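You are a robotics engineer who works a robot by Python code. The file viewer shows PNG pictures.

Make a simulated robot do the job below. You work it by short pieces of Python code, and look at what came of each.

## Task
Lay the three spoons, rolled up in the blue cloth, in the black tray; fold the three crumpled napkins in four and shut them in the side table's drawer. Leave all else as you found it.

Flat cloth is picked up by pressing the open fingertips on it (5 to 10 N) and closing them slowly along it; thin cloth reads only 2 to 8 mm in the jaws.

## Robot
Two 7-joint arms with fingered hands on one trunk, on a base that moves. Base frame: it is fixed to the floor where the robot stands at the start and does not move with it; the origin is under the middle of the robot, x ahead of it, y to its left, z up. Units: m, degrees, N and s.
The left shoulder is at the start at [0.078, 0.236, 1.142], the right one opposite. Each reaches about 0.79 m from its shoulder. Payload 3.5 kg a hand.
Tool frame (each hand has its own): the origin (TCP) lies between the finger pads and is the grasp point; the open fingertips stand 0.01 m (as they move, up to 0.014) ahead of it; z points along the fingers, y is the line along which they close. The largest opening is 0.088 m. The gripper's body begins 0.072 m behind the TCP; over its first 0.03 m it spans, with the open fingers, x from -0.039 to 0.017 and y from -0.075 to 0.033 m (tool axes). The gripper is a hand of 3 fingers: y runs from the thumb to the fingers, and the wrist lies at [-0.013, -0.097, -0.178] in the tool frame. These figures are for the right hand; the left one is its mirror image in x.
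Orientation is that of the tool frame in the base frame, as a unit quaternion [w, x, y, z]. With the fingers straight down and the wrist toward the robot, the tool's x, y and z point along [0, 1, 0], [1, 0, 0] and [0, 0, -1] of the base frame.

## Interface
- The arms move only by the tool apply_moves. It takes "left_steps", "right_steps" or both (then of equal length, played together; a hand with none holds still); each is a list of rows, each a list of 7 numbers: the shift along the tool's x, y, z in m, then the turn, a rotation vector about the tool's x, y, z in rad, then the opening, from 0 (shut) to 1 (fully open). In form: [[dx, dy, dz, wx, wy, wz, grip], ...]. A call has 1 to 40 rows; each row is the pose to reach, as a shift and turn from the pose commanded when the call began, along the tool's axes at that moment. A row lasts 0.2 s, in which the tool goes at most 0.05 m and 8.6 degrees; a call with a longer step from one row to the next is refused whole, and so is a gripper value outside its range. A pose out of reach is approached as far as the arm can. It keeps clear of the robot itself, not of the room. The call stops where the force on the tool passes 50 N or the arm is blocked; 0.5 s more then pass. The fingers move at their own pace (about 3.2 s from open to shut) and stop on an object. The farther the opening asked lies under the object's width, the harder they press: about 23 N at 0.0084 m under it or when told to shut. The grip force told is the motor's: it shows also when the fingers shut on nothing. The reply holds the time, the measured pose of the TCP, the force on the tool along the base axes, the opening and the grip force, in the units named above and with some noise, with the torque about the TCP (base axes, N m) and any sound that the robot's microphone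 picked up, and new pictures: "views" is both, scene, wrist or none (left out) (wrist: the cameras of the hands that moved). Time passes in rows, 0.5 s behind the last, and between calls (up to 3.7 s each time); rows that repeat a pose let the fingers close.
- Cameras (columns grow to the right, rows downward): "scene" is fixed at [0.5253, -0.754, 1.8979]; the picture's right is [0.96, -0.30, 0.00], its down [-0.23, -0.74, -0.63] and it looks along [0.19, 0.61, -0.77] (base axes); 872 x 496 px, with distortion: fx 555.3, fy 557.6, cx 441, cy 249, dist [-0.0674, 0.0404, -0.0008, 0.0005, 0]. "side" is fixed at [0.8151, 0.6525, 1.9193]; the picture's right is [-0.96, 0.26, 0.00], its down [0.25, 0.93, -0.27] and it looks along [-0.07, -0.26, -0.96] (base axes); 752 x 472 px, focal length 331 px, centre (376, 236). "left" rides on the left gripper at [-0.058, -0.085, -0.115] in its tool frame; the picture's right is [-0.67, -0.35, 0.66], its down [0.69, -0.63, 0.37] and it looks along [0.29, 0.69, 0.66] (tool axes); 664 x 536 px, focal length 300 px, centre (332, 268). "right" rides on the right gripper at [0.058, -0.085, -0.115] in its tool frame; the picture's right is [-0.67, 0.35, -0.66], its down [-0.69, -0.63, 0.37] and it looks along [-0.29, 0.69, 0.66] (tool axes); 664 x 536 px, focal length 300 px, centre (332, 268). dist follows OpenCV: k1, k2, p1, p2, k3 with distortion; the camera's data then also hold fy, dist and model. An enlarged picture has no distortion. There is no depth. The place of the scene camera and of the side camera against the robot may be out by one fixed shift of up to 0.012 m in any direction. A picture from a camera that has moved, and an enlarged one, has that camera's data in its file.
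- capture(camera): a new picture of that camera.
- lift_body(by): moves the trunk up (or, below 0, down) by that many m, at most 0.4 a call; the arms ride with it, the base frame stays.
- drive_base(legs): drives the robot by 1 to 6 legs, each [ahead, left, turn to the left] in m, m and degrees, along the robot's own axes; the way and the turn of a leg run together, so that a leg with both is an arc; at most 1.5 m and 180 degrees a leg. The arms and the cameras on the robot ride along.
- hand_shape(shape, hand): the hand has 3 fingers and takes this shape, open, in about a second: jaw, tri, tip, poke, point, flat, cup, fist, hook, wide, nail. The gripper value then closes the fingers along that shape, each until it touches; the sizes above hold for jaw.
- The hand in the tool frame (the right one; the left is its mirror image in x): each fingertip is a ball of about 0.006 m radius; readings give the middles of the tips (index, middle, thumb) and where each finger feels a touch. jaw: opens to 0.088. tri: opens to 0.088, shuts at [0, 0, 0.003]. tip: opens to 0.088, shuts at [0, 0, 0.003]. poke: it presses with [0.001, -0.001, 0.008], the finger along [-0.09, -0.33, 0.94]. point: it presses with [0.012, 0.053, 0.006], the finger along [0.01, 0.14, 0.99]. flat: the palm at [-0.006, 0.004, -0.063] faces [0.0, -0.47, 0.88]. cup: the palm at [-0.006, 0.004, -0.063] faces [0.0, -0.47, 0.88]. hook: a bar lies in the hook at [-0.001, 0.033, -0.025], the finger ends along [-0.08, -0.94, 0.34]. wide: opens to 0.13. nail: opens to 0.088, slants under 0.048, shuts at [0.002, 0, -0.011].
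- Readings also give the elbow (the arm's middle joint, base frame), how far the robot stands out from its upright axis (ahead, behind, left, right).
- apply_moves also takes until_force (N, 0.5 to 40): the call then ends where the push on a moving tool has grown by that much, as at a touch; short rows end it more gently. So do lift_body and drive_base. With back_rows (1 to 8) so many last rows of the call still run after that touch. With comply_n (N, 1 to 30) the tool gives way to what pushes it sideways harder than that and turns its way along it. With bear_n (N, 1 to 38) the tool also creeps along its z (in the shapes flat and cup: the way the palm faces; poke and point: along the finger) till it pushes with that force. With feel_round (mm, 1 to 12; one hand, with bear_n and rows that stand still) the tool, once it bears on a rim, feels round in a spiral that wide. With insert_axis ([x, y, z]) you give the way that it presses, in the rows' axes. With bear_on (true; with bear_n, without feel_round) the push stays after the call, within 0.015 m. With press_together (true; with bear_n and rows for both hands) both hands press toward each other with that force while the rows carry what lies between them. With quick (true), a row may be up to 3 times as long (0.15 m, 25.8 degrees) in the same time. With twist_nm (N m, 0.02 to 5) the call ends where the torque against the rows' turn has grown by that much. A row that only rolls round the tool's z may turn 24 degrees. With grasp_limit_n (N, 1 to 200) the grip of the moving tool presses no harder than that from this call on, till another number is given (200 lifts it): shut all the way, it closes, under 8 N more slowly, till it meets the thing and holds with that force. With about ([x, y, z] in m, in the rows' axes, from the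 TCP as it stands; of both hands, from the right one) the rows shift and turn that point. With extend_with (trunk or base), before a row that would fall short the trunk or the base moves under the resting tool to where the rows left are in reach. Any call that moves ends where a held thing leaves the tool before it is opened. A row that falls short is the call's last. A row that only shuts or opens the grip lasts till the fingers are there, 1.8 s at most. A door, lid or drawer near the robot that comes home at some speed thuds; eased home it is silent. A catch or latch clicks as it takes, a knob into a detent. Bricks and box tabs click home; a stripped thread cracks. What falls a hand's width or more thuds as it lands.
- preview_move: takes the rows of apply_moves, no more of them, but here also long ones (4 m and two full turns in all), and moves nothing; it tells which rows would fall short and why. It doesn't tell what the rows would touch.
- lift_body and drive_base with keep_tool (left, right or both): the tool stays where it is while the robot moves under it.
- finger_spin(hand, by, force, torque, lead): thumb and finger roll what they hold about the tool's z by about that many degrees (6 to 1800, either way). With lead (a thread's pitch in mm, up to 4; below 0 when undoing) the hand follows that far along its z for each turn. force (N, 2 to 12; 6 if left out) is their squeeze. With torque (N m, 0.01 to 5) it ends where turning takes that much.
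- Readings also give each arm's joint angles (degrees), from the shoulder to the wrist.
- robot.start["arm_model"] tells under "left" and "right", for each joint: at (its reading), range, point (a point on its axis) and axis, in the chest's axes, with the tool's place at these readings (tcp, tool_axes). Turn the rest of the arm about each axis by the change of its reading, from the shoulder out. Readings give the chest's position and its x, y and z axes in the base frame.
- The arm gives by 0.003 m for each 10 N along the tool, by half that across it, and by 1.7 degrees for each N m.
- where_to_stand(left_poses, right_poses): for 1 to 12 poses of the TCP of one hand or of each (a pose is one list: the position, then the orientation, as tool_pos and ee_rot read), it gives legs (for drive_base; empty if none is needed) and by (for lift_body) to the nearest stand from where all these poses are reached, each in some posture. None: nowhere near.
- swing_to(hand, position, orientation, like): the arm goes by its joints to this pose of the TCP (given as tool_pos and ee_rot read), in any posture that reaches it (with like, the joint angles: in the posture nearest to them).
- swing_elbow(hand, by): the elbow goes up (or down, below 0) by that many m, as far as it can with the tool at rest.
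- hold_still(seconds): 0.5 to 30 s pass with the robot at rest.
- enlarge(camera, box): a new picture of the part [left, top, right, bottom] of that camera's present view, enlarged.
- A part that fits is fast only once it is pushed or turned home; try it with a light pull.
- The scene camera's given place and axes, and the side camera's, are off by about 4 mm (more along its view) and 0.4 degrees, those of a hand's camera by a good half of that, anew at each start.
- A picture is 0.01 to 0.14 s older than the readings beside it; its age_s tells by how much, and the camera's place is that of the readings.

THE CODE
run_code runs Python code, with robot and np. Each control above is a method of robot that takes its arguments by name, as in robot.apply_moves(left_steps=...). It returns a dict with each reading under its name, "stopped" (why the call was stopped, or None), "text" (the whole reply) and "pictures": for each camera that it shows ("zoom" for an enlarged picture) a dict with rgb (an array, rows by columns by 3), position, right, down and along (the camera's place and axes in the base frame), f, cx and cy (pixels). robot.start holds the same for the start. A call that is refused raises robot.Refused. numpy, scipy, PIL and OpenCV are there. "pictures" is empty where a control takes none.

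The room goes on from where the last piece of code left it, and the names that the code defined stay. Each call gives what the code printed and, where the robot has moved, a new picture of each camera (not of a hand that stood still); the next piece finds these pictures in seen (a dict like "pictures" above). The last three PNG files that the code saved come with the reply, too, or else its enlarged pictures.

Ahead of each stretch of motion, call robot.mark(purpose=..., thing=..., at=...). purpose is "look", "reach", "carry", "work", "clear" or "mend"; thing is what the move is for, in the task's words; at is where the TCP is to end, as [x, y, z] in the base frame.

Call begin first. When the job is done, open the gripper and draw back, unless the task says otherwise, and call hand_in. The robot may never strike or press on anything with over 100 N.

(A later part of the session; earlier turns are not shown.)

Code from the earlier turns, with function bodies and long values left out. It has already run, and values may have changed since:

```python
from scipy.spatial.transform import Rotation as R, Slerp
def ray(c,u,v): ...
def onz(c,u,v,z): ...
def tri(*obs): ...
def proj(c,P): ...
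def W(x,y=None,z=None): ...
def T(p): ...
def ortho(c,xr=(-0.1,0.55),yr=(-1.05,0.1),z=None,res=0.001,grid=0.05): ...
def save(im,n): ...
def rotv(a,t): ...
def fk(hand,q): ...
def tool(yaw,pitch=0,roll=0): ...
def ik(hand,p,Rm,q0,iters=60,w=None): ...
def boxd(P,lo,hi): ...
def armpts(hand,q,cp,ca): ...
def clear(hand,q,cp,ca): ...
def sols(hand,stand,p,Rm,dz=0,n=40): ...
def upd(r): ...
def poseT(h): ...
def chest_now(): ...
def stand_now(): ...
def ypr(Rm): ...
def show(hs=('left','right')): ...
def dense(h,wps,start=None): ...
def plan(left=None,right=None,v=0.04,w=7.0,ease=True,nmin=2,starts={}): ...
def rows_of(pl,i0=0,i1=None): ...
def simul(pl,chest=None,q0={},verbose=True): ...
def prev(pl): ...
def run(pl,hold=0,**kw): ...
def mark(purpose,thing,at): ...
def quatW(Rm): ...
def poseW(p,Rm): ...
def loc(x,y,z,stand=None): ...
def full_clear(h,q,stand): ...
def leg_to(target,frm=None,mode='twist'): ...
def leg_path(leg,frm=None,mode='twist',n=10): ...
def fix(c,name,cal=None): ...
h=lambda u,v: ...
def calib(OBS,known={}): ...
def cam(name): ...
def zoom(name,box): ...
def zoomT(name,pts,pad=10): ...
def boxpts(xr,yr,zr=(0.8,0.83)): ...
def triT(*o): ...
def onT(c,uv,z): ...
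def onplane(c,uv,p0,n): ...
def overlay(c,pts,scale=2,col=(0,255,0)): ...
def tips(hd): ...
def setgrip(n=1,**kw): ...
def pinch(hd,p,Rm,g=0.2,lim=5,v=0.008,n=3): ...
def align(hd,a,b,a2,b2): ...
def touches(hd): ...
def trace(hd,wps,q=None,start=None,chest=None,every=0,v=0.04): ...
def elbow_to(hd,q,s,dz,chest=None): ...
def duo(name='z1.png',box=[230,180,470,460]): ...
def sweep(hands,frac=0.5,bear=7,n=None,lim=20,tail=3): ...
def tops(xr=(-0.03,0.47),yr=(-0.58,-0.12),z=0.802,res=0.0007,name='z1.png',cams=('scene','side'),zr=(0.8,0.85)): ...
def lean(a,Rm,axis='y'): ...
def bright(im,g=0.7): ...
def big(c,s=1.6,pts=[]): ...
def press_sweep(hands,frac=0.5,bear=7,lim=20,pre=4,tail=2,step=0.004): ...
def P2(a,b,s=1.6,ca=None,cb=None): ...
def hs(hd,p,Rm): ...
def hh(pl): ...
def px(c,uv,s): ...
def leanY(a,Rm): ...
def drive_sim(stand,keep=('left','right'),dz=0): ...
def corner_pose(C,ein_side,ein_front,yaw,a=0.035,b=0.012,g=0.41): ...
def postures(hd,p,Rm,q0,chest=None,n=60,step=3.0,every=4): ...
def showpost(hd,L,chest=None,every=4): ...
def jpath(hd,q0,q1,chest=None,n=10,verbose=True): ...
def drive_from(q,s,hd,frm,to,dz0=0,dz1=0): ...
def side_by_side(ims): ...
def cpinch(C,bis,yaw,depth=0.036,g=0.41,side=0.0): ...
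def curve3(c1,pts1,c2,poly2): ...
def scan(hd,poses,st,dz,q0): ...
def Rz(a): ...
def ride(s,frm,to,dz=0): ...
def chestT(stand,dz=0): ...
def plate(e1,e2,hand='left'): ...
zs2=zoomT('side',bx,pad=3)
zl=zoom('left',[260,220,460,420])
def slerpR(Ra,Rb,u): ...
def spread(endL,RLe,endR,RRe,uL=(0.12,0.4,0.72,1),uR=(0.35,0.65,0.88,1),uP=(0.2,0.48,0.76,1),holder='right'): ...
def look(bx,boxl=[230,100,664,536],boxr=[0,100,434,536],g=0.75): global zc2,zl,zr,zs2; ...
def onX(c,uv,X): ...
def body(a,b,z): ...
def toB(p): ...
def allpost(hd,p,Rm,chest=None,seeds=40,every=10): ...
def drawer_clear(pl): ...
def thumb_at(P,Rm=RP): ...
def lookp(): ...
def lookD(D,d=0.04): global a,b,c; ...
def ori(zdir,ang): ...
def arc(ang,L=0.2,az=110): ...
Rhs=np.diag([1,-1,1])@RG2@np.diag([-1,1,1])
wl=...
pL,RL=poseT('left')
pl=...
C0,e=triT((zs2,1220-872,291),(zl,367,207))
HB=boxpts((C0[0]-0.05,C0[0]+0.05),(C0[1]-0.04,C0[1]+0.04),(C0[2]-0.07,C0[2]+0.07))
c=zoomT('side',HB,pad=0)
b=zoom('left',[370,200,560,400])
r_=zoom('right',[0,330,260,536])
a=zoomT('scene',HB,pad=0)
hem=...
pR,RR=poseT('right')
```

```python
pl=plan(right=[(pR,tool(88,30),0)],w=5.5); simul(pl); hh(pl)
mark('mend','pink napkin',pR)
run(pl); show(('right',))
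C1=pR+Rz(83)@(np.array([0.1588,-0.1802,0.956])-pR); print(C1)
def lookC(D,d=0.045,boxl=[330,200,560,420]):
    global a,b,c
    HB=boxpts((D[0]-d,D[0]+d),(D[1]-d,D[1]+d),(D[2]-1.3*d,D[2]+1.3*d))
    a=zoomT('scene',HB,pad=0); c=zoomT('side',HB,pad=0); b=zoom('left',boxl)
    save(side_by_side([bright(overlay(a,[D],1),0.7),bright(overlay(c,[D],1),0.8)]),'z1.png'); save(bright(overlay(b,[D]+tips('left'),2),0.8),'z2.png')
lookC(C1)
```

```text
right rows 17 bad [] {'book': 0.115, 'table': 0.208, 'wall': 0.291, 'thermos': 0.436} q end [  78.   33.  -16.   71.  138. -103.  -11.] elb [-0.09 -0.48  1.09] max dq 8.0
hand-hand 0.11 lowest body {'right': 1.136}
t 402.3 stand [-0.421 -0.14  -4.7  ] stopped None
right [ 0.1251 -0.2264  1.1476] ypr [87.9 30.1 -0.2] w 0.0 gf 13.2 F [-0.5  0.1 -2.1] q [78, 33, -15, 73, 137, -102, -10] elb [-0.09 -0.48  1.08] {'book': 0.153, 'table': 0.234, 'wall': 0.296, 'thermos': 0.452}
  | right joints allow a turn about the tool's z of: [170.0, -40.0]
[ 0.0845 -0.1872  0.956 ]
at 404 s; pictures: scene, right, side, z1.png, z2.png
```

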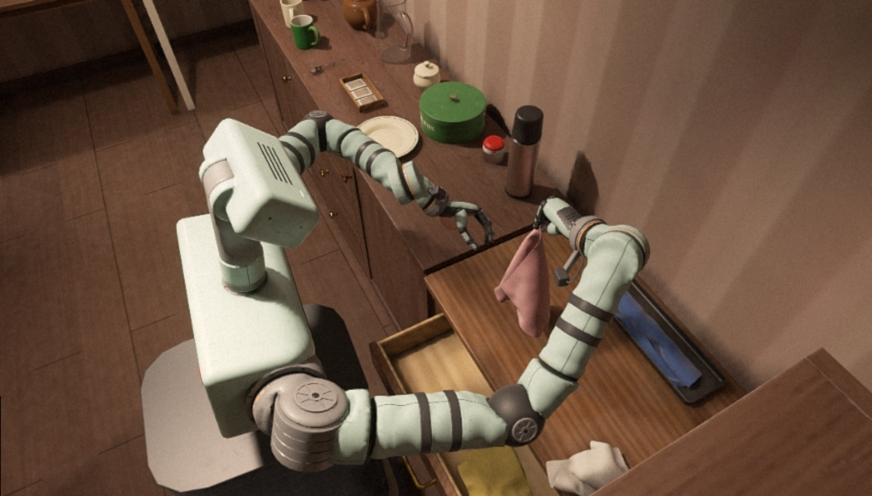

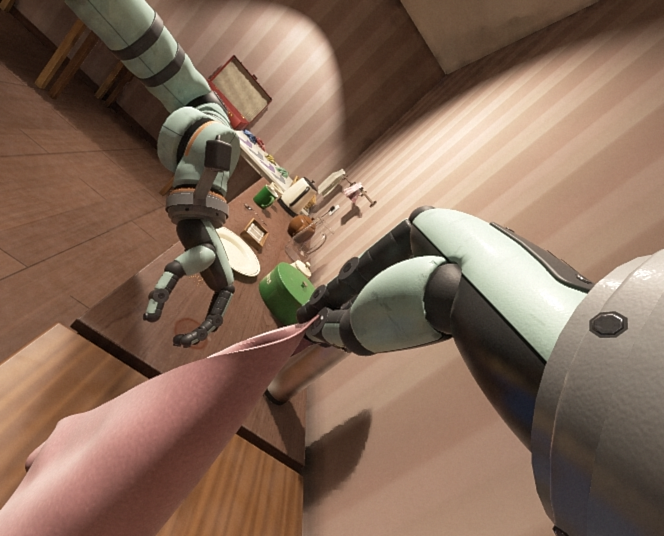

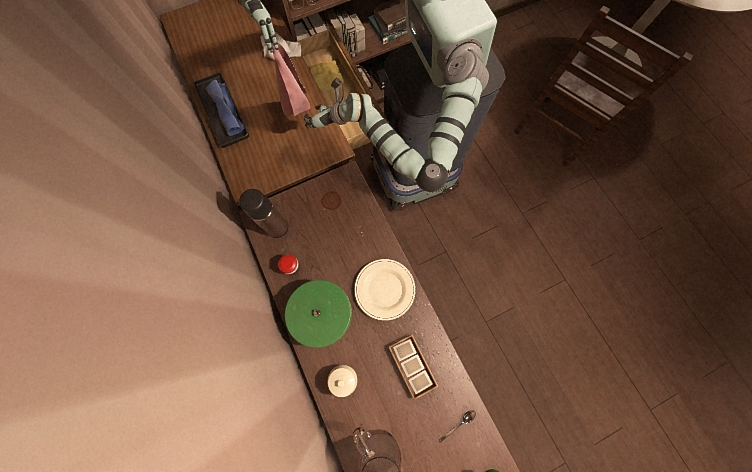

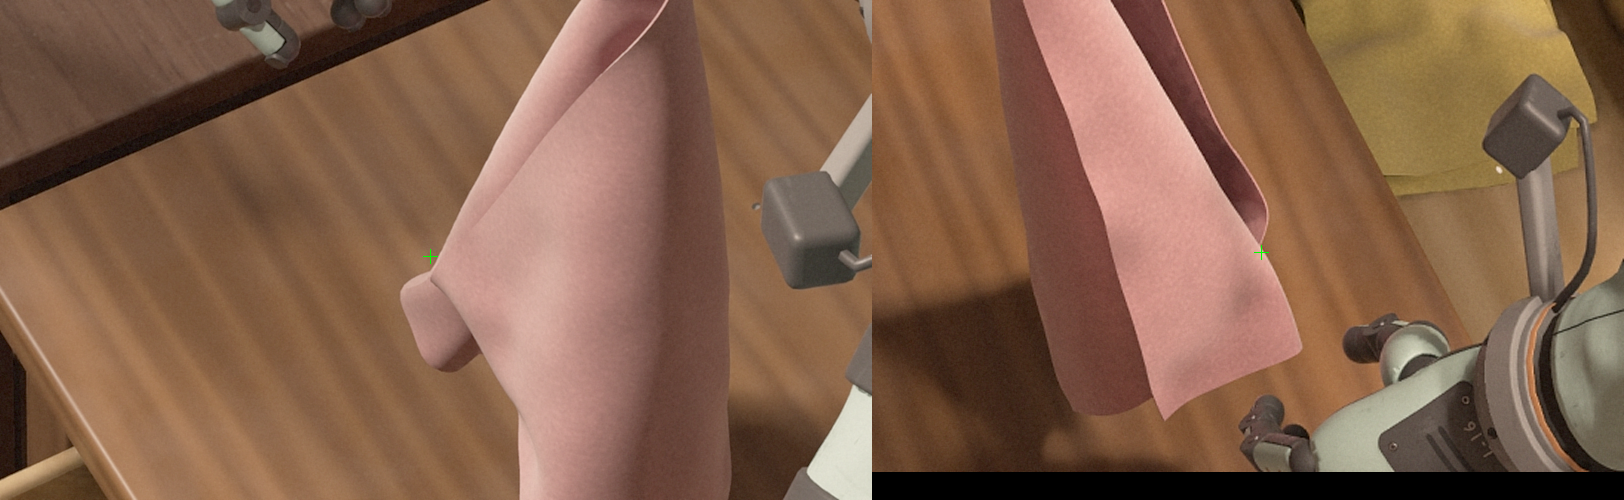

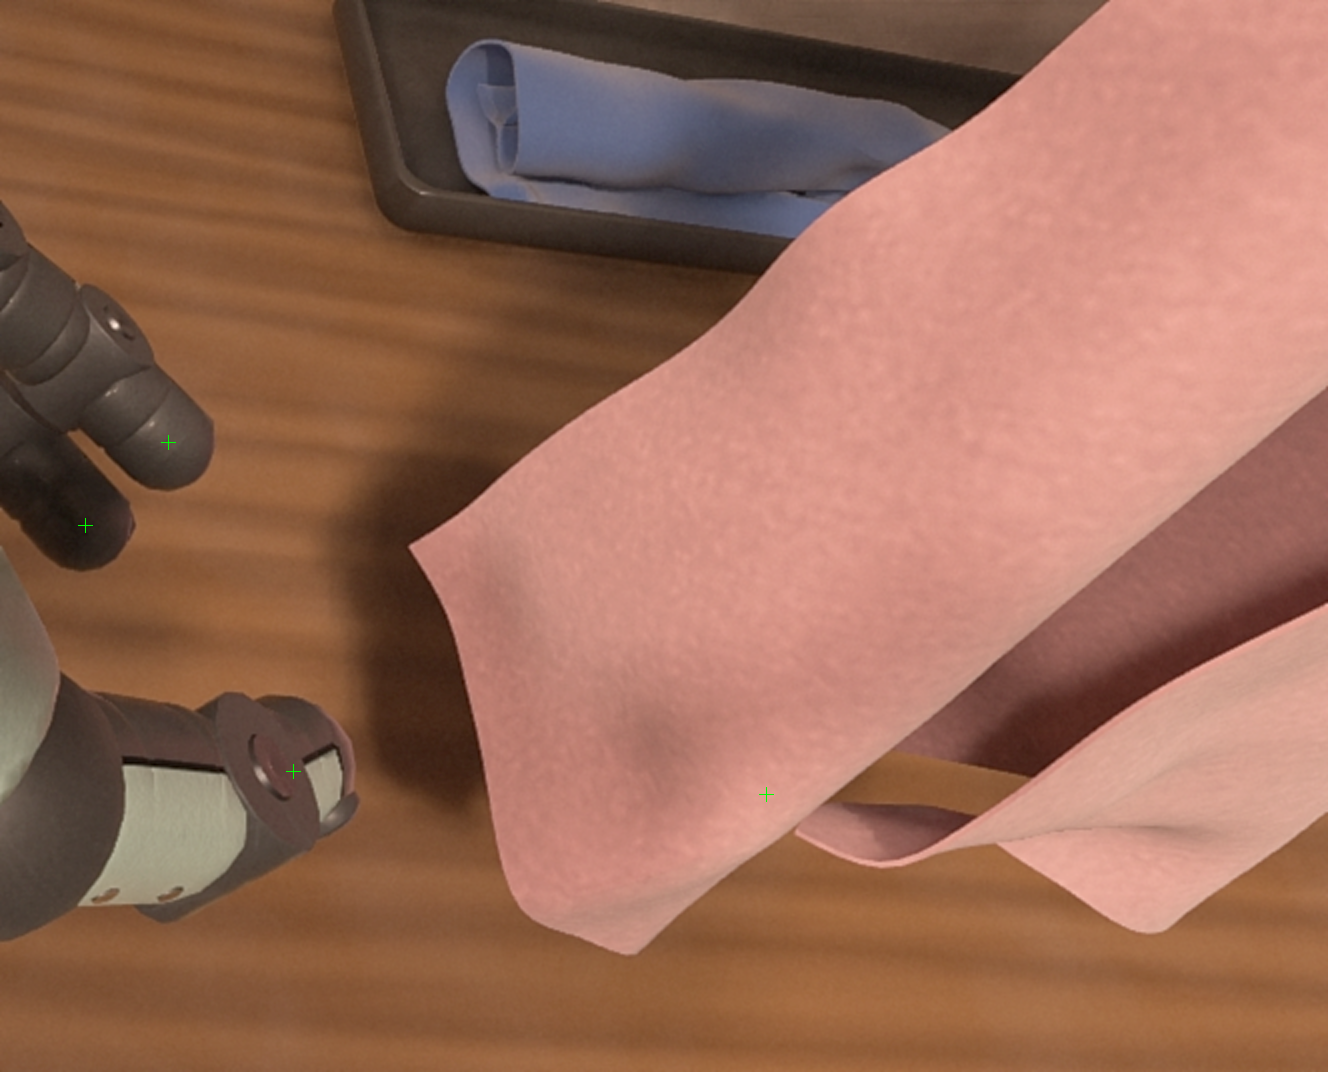

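```python
h2=lambda L:[((u+0.5)/2-0.5,(v+0.5)/2-0.5) for u,v in L]
A0,e=triT((a,432,278),(b,*h2([(797,830)])[0])); print(A0.round(4),e)
EAe=curve3(b,h2([(835,853),(880,864),(930,847),(970,820),(1030,778),(1100,718),(1200,660),(1320,606)]),a,[(432,278),(450,255),(470,230),(505,182),(540,140),(590,85),(640,35),(665,0)]); print(EAe.round(4))
Lo=curve3(a,[(445,290),(462,315),(480,345),(500,380),(520,410)],b,h2([(797,830),(830,803),(900,805),(970,815),(1000,845),(1070,890),(1150,932)])); print(Lo.round(4))
lob=curve3(b,h2([(700,890),(820,805),(900,745),(1000,655),(1150,530)]),c,[(430,345),(410,295),(390,255),(353,195),(308,115),(240,0)]); print(lob.round(4))
print(triT((b,*h2([(410,546)])[0]),(c,1166-872,420)))
```

```text
[ 0.0816 -0.1933  0.9522] [0.0003, 0.0003]
[[ 0.0787 -0.1954  0.9557]
 [ 0.0764 -0.1978  0.96  ]
 [ 0.0754 -0.2007  0.9654]
 [ 0.0763 -0.2024  0.9711]
 [ 0.0782 -0.2044  0.98  ]
 [ 0.0813 -0.2065  0.9905]
 [ 0.0829 -0.2098  1.0024]
 [ 0.0835 -0.2133  1.0146]]
[[ 0.084  -0.1983  0.9501]
 [ 0.0871 -0.2053  0.9421]
 [ 0.0904 -0.213   0.932 ]
 [ 0.0941 -0.2219  0.9198]
 [ 0.0979 -0.2304  0.91  ]]
[[ 0.0811 -0.1938  0.9277]
 [ 0.0847 -0.1979  0.9523]
 [ 0.0876 -0.2011  0.9663]
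 [ 0.0909 -0.2017  0.9858]
 [ 0.0945 -0.203   1.0095]]
(array([ 0.143 , -0.1666,  0.9138]), [0.0, 0.0])
at 404 s; pictures: none, as the robot has not moved
```

```python
e1=np.array([-0.1,-0.3,0.95]); e2=np.array([0.36,-0.72,-0.59]); RGl=plate(e1,e2,'left'); print(RGl.round(2))
g=0.26; fo=np.array([0.0015,0.006+0.044*g,0.0035])
at=lambda F:np.array(F)-RGl@fo
F1=np.array([0.0838,-0.2005,0.9755])
wl=[(at(F1-0.045*RGl[:,2]-0.002*RGl[:,1]),RGl,g),(at(F1-0.008*RGl[:,2]),RGl,g)]
pl=plan(left=wl,v=[0.02,0.01],w=5); simul(pl); hh(pl)
mark('mend','pink napkin',wl[-1][0])
run(pl); show(('left',)); lookC(A0,boxl=[260,210,480,420])
```

```text
[[-0.04  0.93  0.36]
 [ 0.62  0.31 -0.72]
 [-0.78  0.19 -0.59]]
left rows 11 bad [] {'book': 0.487, 'table': 0.163, 'wall': 0.379, 'thermos': 0.275} q end [ 65.  39. -64. 127.  31. -96. 161.] elb [-0.07  0.19  1.02] max dq 8.0
hand-hand 0.12 lowest body {'left': 0.974}
t 406.1 stand [-0.421 -0.14  -4.7  ] stopped None
left [ 0.063  -0.1983  0.98  ] ypr [ 18.1  11.3 -52.9] w 0.0234 gf 0.2 F [-2.2 -0.7 -2.6] q [54, 33, -53, 128, 28, -96, 148] elb [-0.1   0.18  0.96] {'book': 0.489, 'table': 0.127, 'wall': 0.436, 'thermos': 0.368}
  | left joints allow a turn about the tool's z of: [330.0, -50.0]
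at 406 s; pictures: scene, left, side, z1.png, z2.png
```

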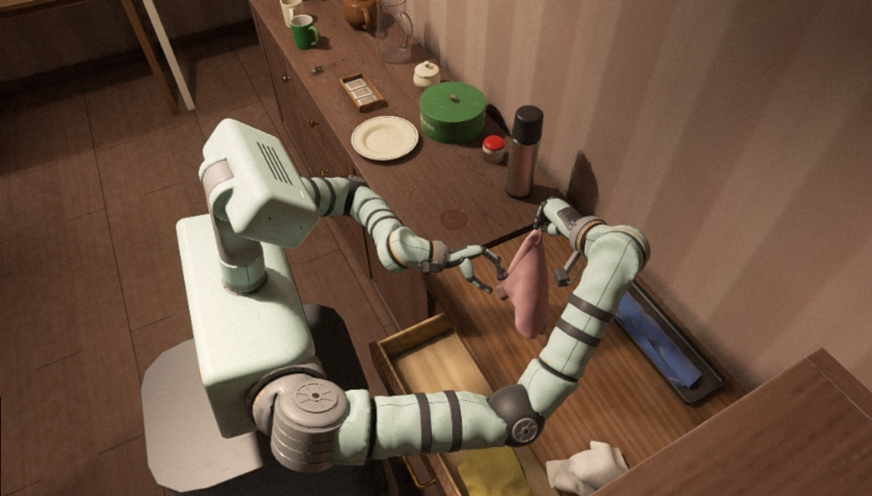

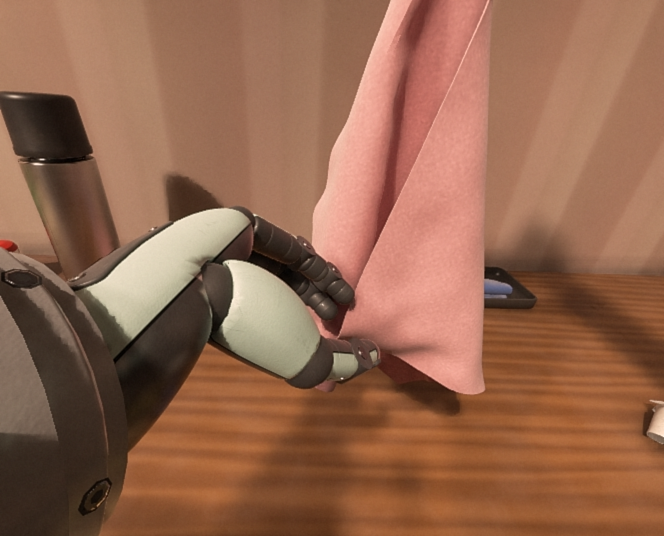

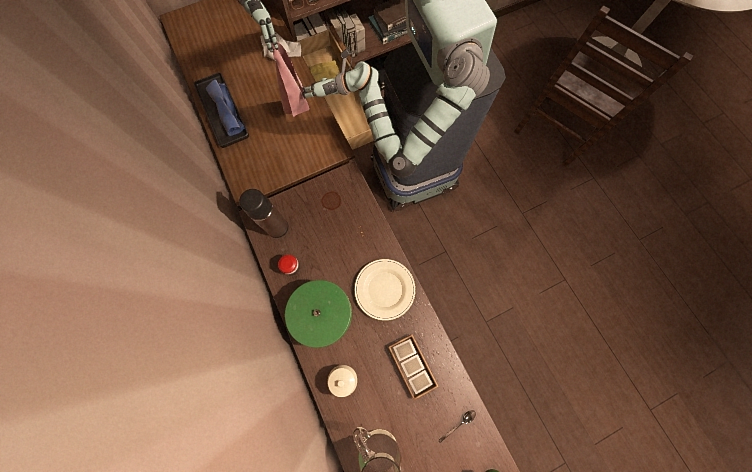

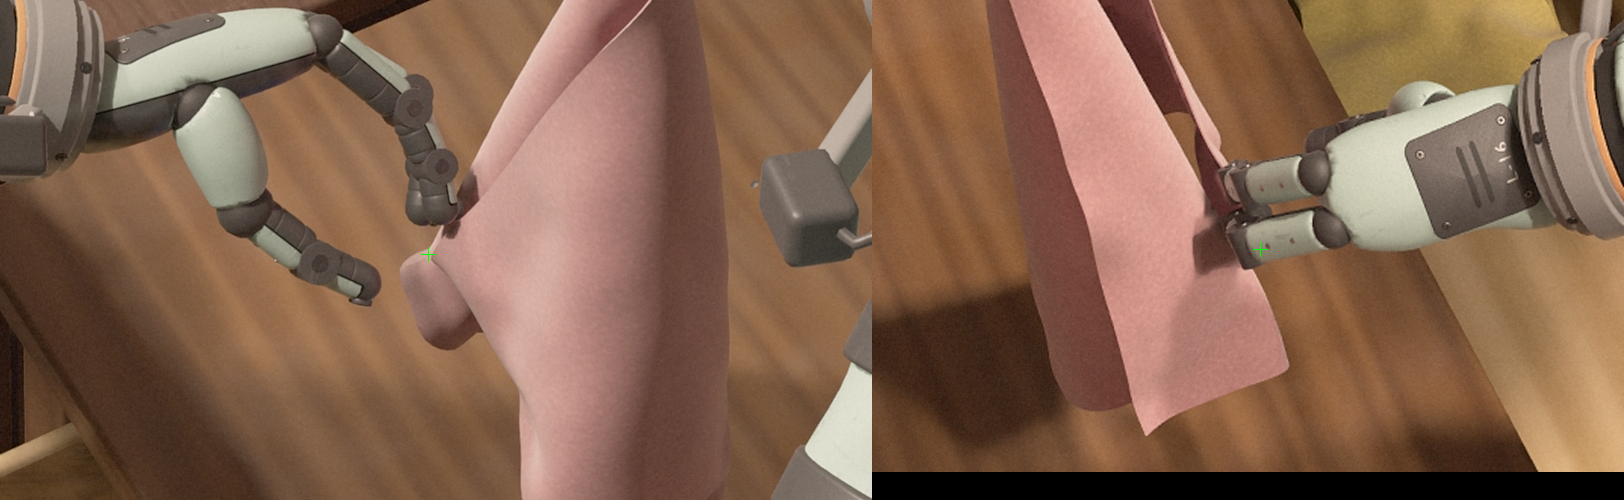

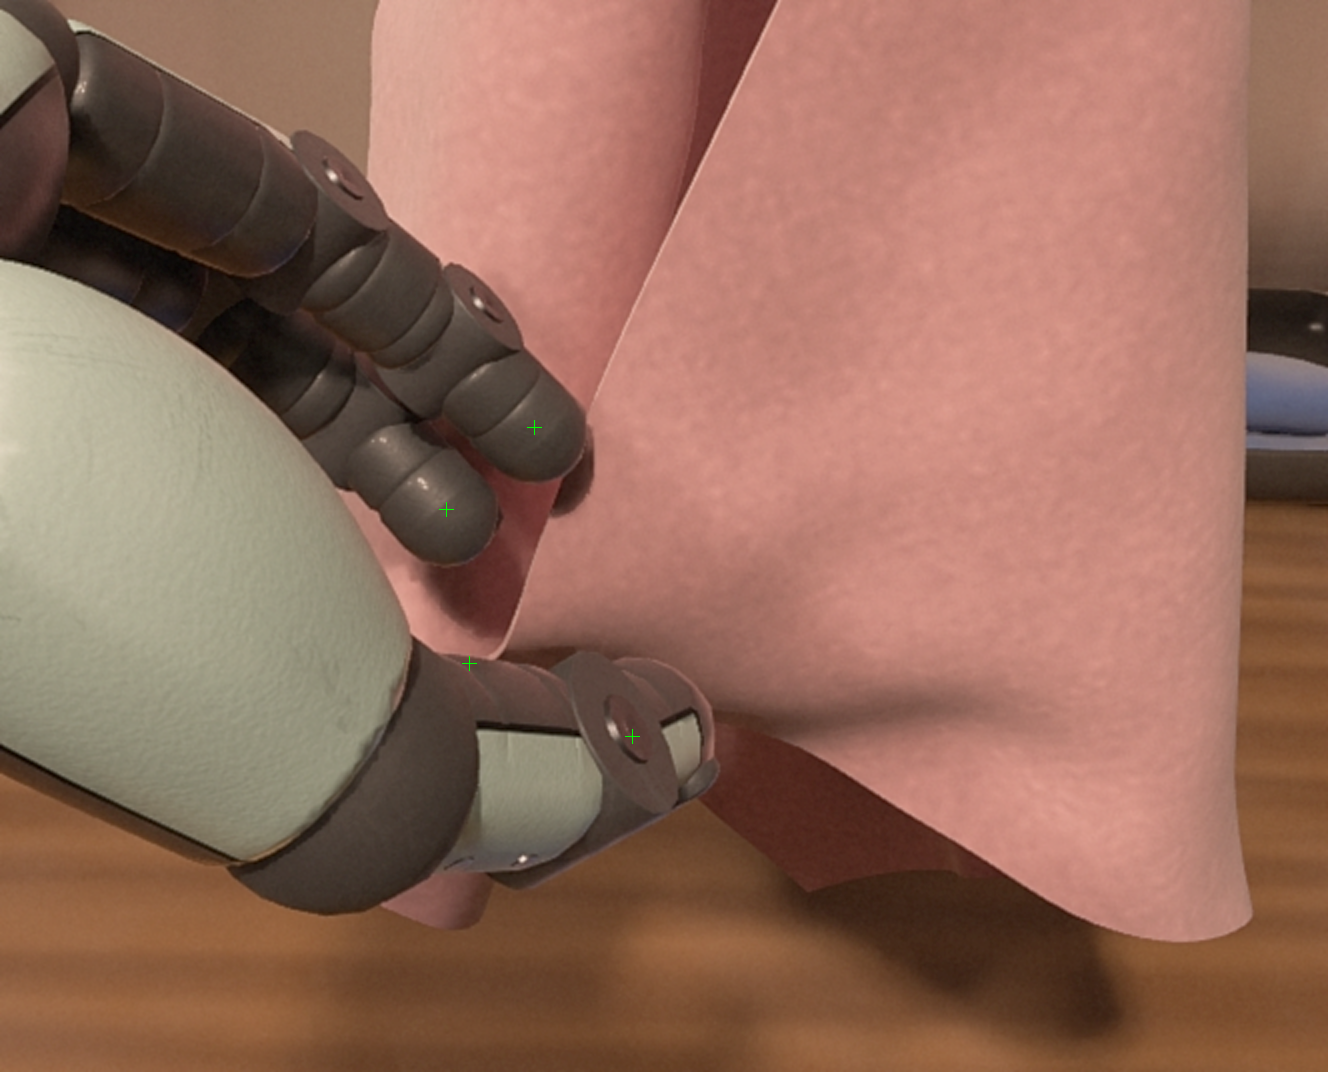

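```python
print([t.round(4) for t in tips('left')])
EAe=curve3(b,h2([(500,657),(522,595),(548,520),(600,388),(640,295),(700,170)]),a,[(430,256),(445,237),(462,217),(490,185),(540,125),(590,68),(635,15)]); print(EAe.round(4))
print(triT((b,*h2([(810,890)])[0]),(a,470,330)))
```

```text
[array([ 0.0816, -0.1979,  0.9856]), array([ 0.0803, -0.189 ,  0.9756]), array([ 0.0467, -0.2046,  0.9751])]
[[ 0.0799 -0.1963  0.9551]
 [ 0.0807 -0.1985  0.9633]
 [ 0.0826 -0.2008  0.9726]
 [ 0.0853 -0.2054  0.9886]
 [ 0.0868 -0.2087  0.9995]
 [ 0.0876 -0.2135  1.0139]]
(array([ 0.07  , -0.2281,  0.9432]), [0.0111, 0.0111])
at 406 s; pictures: none, as the robot has not moved
```

```python
pL,RL=poseT('left'); Fm=(tips('left')[0]+tips('left')[1])/2; fo=RL.T@(Fm-pL); print(Fm,fo)
for name,Rn in (('yaw30',Rz(30)@RL),('pitch30',RL@R.from_euler('x',-30,degrees=True).as_matrix()),('pitch35',RL@R.from_euler('x',-35,degrees=True).as_matrix())):
    print(name,Rn.round(2).tolist(),'link',(Rn@np.array([0,-0.79,0.61])).round(2))
    F=np.array([0.083,-0.195,0.972])
    q_,s_=trace('left',[(F-Rn@fo,Rn,0.26)])
    pl=plan(left=[(F-Rn@fo,Rn,0.26)]); hh(pl)
```

```text
[ 0.081  -0.1934  0.9806] [0.0018 0.0184 0.0026]
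yaw30 [[-0.34, 0.65, 0.67], [0.52, 0.73, -0.45], [-0.78, 0.2, -0.59]] link [-0.11 -0.85 -0.51]
left book 0.416 elbow-table 0.114 bad 0 q [  48.    6.  -51.  113.   16. -133.  165.] elb [-0.14  0.06  0.91]
hand-hand 0.125 lowest body {'left': 0.965}
pitch30 [[-0.04, 0.63, 0.78], [0.62, 0.63, -0.47], [-0.78, 0.46, -0.41]] link [-0.02 -0.78 -0.62]
left book 0.424 elbow-table 0.115 bad 0 q [  49.   16.  -64.  114.   -4. -117.  162.] elb [-0.13  0.1   0.91]
hand-hand 0.125 lowest body {'left': 0.934}
pitch35 [[-0.04, 0.56, 0.83], [0.62, 0.66, -0.42], [-0.78, 0.5, -0.37]] link [ 0.07 -0.78 -0.62]
left book 0.413 elbow-table 0.115 bad 0 q [  49.   13.  -64.  110.   -8. -120.  165.] elb [-0.13  0.09  0.91]
hand-hand 0.125 lowest body {'left': 0.923}
at 406 s; pictures: none, as the robot has not moved
```

```python
Rn=RL@R.from_euler('x',-30,degrees=True).as_matrix()
F=np.array([0.0815,-0.186,0.979])
pl=plan(left=[(F-Rn@fo,Rn,0.26)],w=5); run(pl); show(('left',)); print([t.round(4) for t in tips('left')])
lookC(A0,boxl=[260,210,480,420])
```

```text
t 408.6 stand [-0.421 -0.14  -4.7  ] stopped None
left [ 0.0683 -0.197   0.9724] ypr [ 44.8  27.5 -62.4] w 0.0234 gf 0.1 F [-0.9 -0.4 -0.6] q [43, 14, -58, 117, -12, -110, 152] elb [-0.15  0.1   0.89] {'book': 0.436, 'table': 0.118, 'wall': 0.458, 'thermos': 0.419}
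  | left joints allow a turn about the tool's z of: [230.0, -40.0]
[array([ 0.0826, -0.1899,  0.9836]), array([ 0.0811, -0.1814,  0.9731]), array([ 0.0595, -0.2101,  0.9624])]
at 409 s; pictures: scene, left, side, z1.png, z2.png
```

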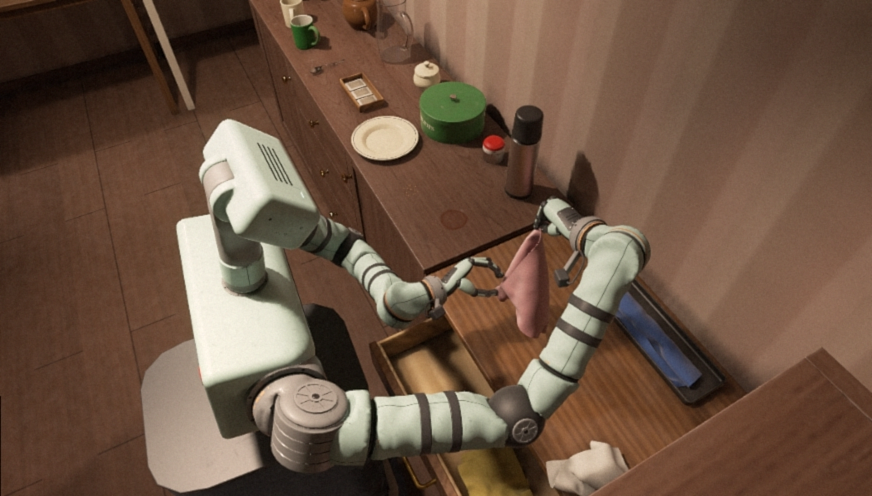

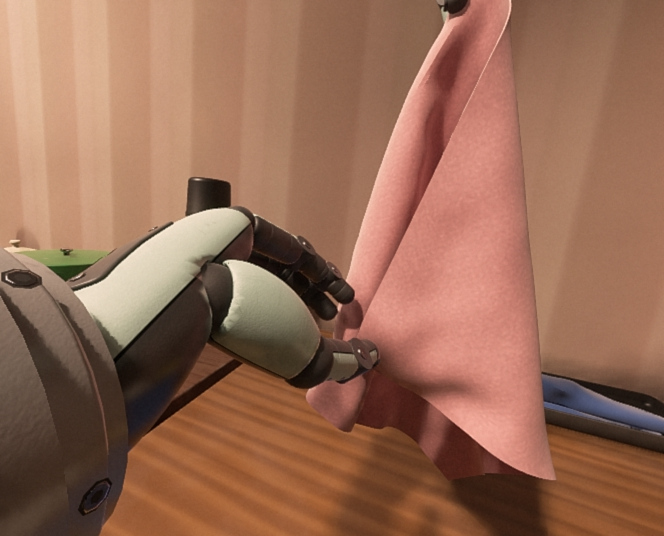

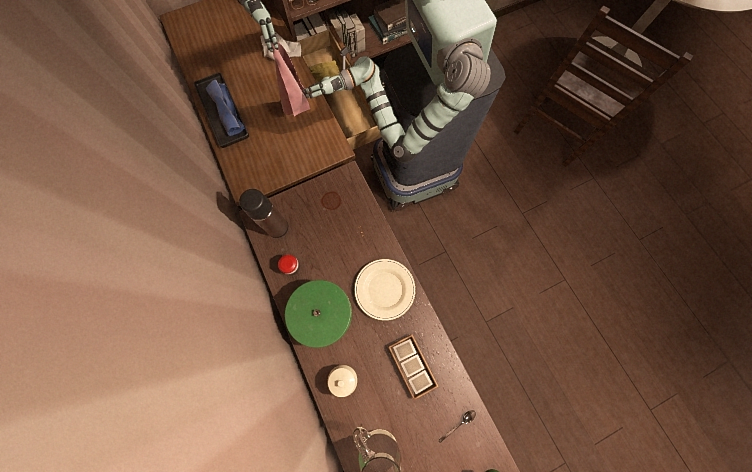

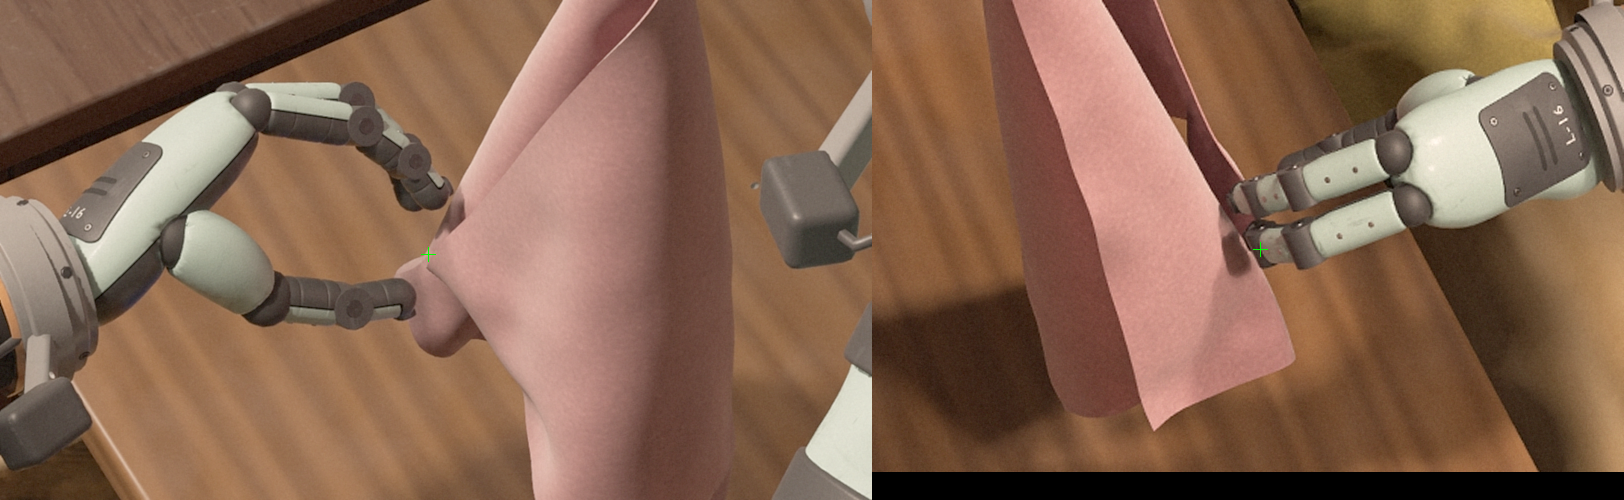

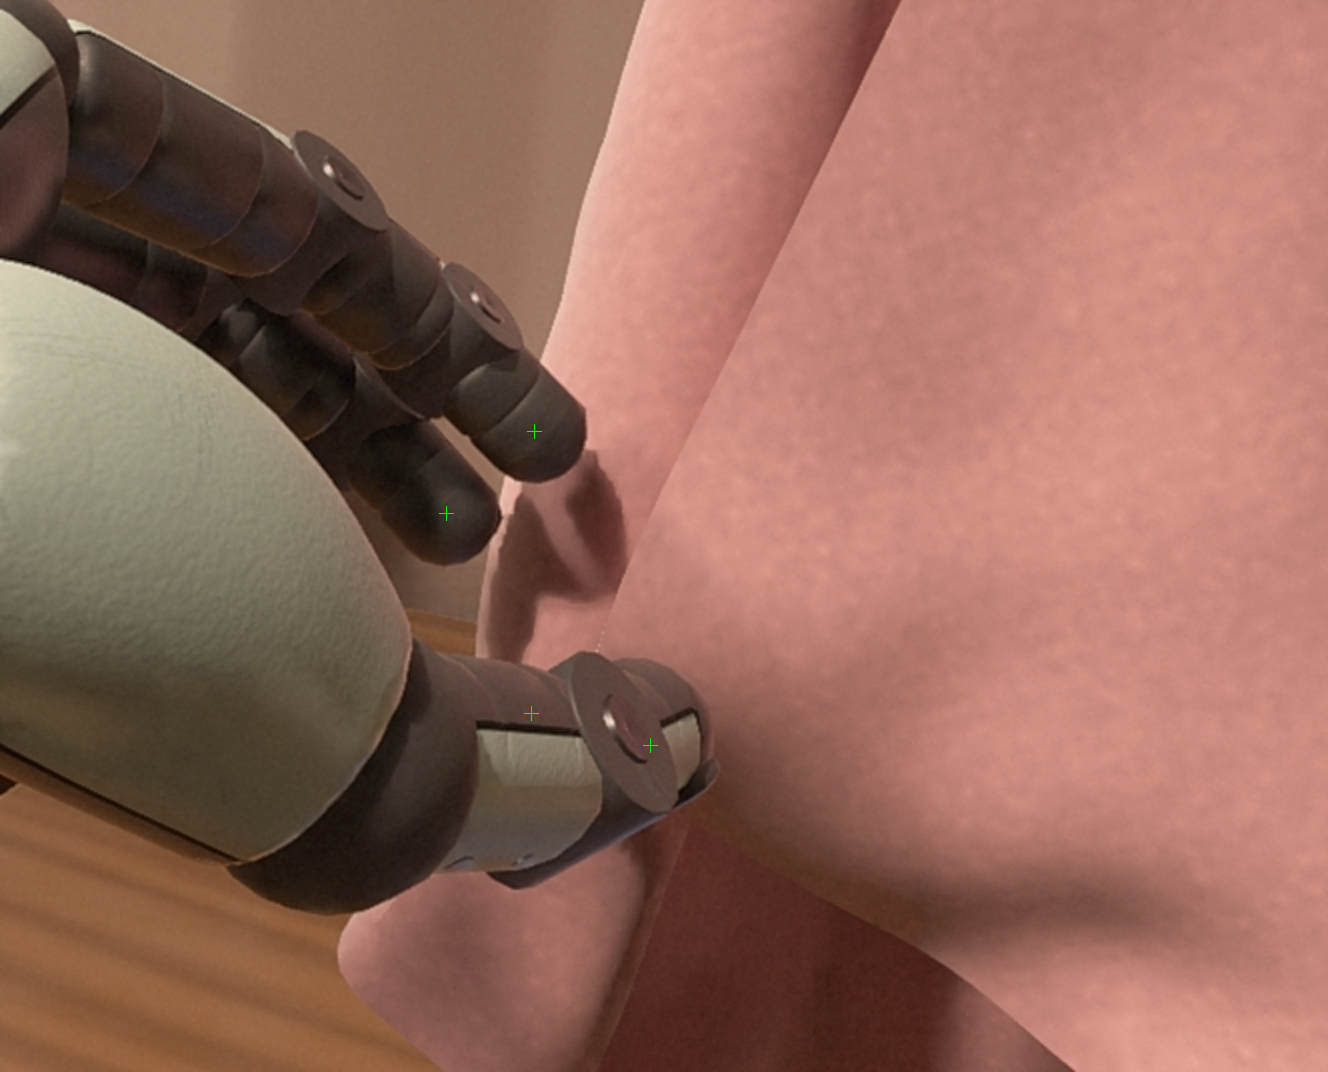

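```python
lookC(A0,boxl=[260,210,480,420])
```

```text
at 409 s; pictures: z1.png, z2.png
```

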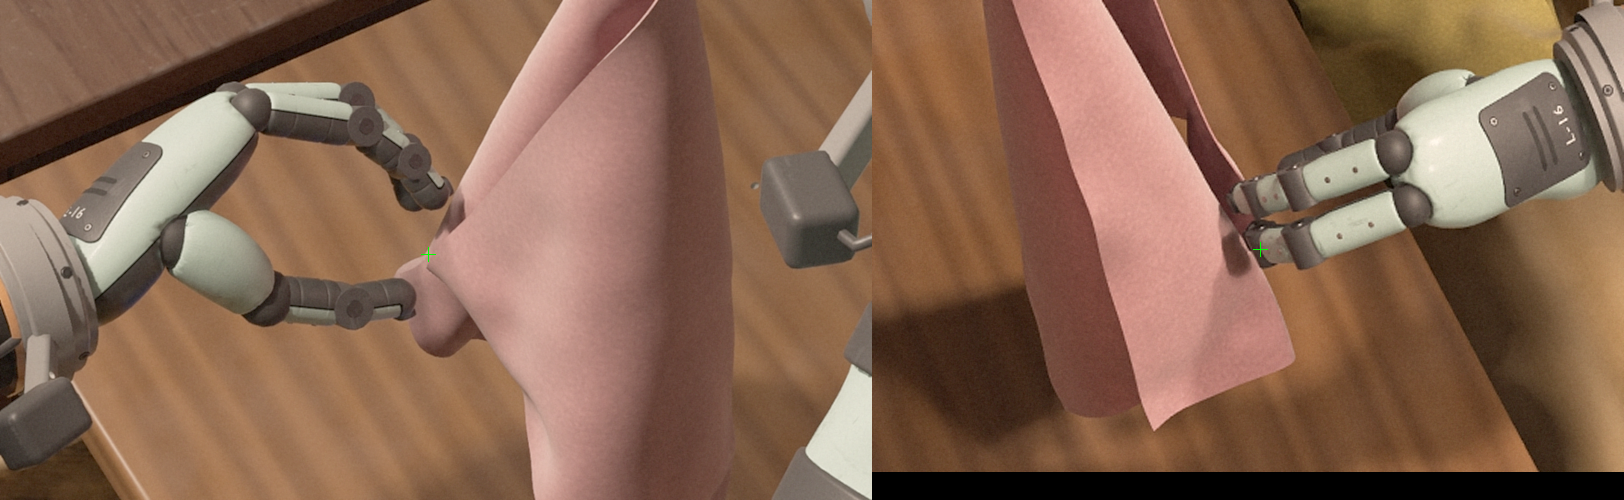

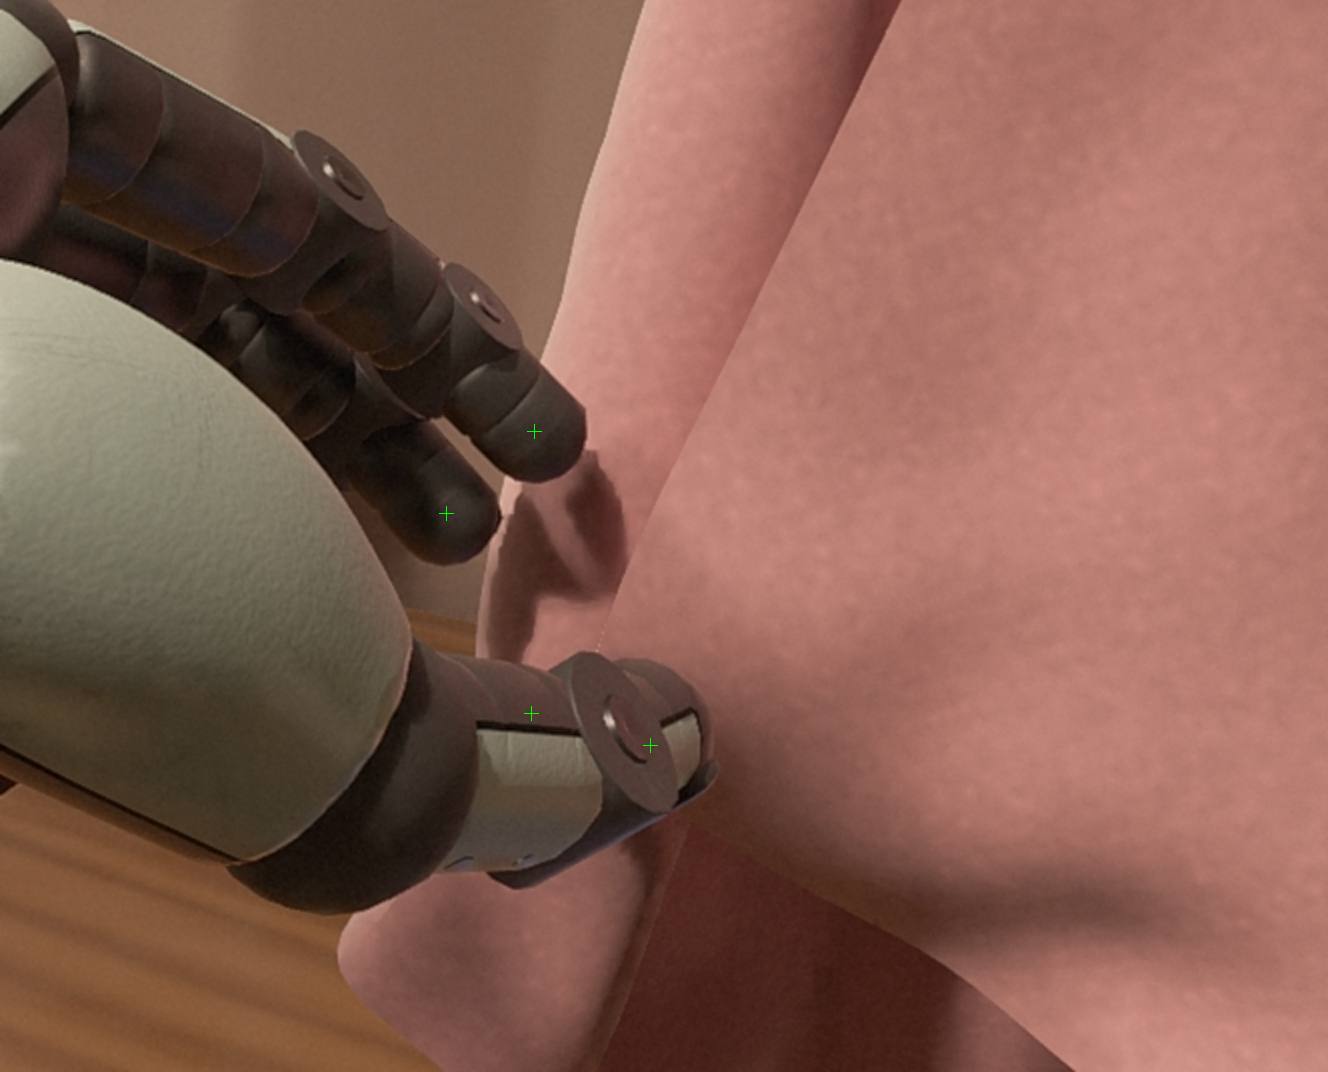

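```python
EAe=curve3(b,h2([(598,650),(620,585),(650,515),(700,410),(760,290),(830,150)]),a,[(428,266),(436,248),(450,232),(470,213),(500,178),(540,130),(590,72),(635,22)]); print(EAe.round(4))
print(triT((c,1187-872,118),(a,500,178)))
pL,RL=poseT('left'); Fm=(tips('left')[0]+tips('left')[1])/2; print(Fm)
```

```text
[[ 0.0775 -0.2007  0.9628]
 [ 0.0781 -0.2021  0.9701]
 [ 0.0799 -0.204   0.9776]
 [ 0.0835 -0.2072  0.9887]
 [ 0.0849 -0.2116  1.002 ]
 [ 0.0858 -0.2166  1.017 ]]
(array([ 0.0915, -0.2103,  1.0085]), [0.0009, 0.0009])
[ 0.0818 -0.1856  0.9783]
at 409 s; pictures: none, as the robot has not moved
```

```python
pl=plan(left=[(pL+np.array([0.0832,-0.196,0.971])-Fm,RL,0.26),(pL+np.array([0.0842,-0.209,0.9655])-Fm,RL,0.26)],v=0.005); run(pl); show(('left',)); print([t.round(4) for t in tips('left')])
lookC(A0,boxl=[260,210,480,420])
```

```text
t 410.4 stand [-0.421 -0.14  -4.7  ] stopped None
left [ 0.0706 -0.2211  0.96  ] ypr [ 44.7  27.9 -62.3] w 0.0234 gf 0.0 F [-2.2 -0.8 -1.8] q [44, 11, -60, 111, -14, -109, 154] elb [-0.15  0.08  0.89] {'book': 0.411, 'table': 0.119, 'wall': 0.456, 'thermos': 0.427}
  | left joints allow a turn about the tool's z of: [220.0, -30.0]
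[array([ 0.0848, -0.214 ,  0.9713]), array([ 0.0833, -0.2055,  0.9609]), array([ 0.0617, -0.2341,  0.9499])]
at 412 s; pictures: scene, left, side, z1.png, z2.png
```

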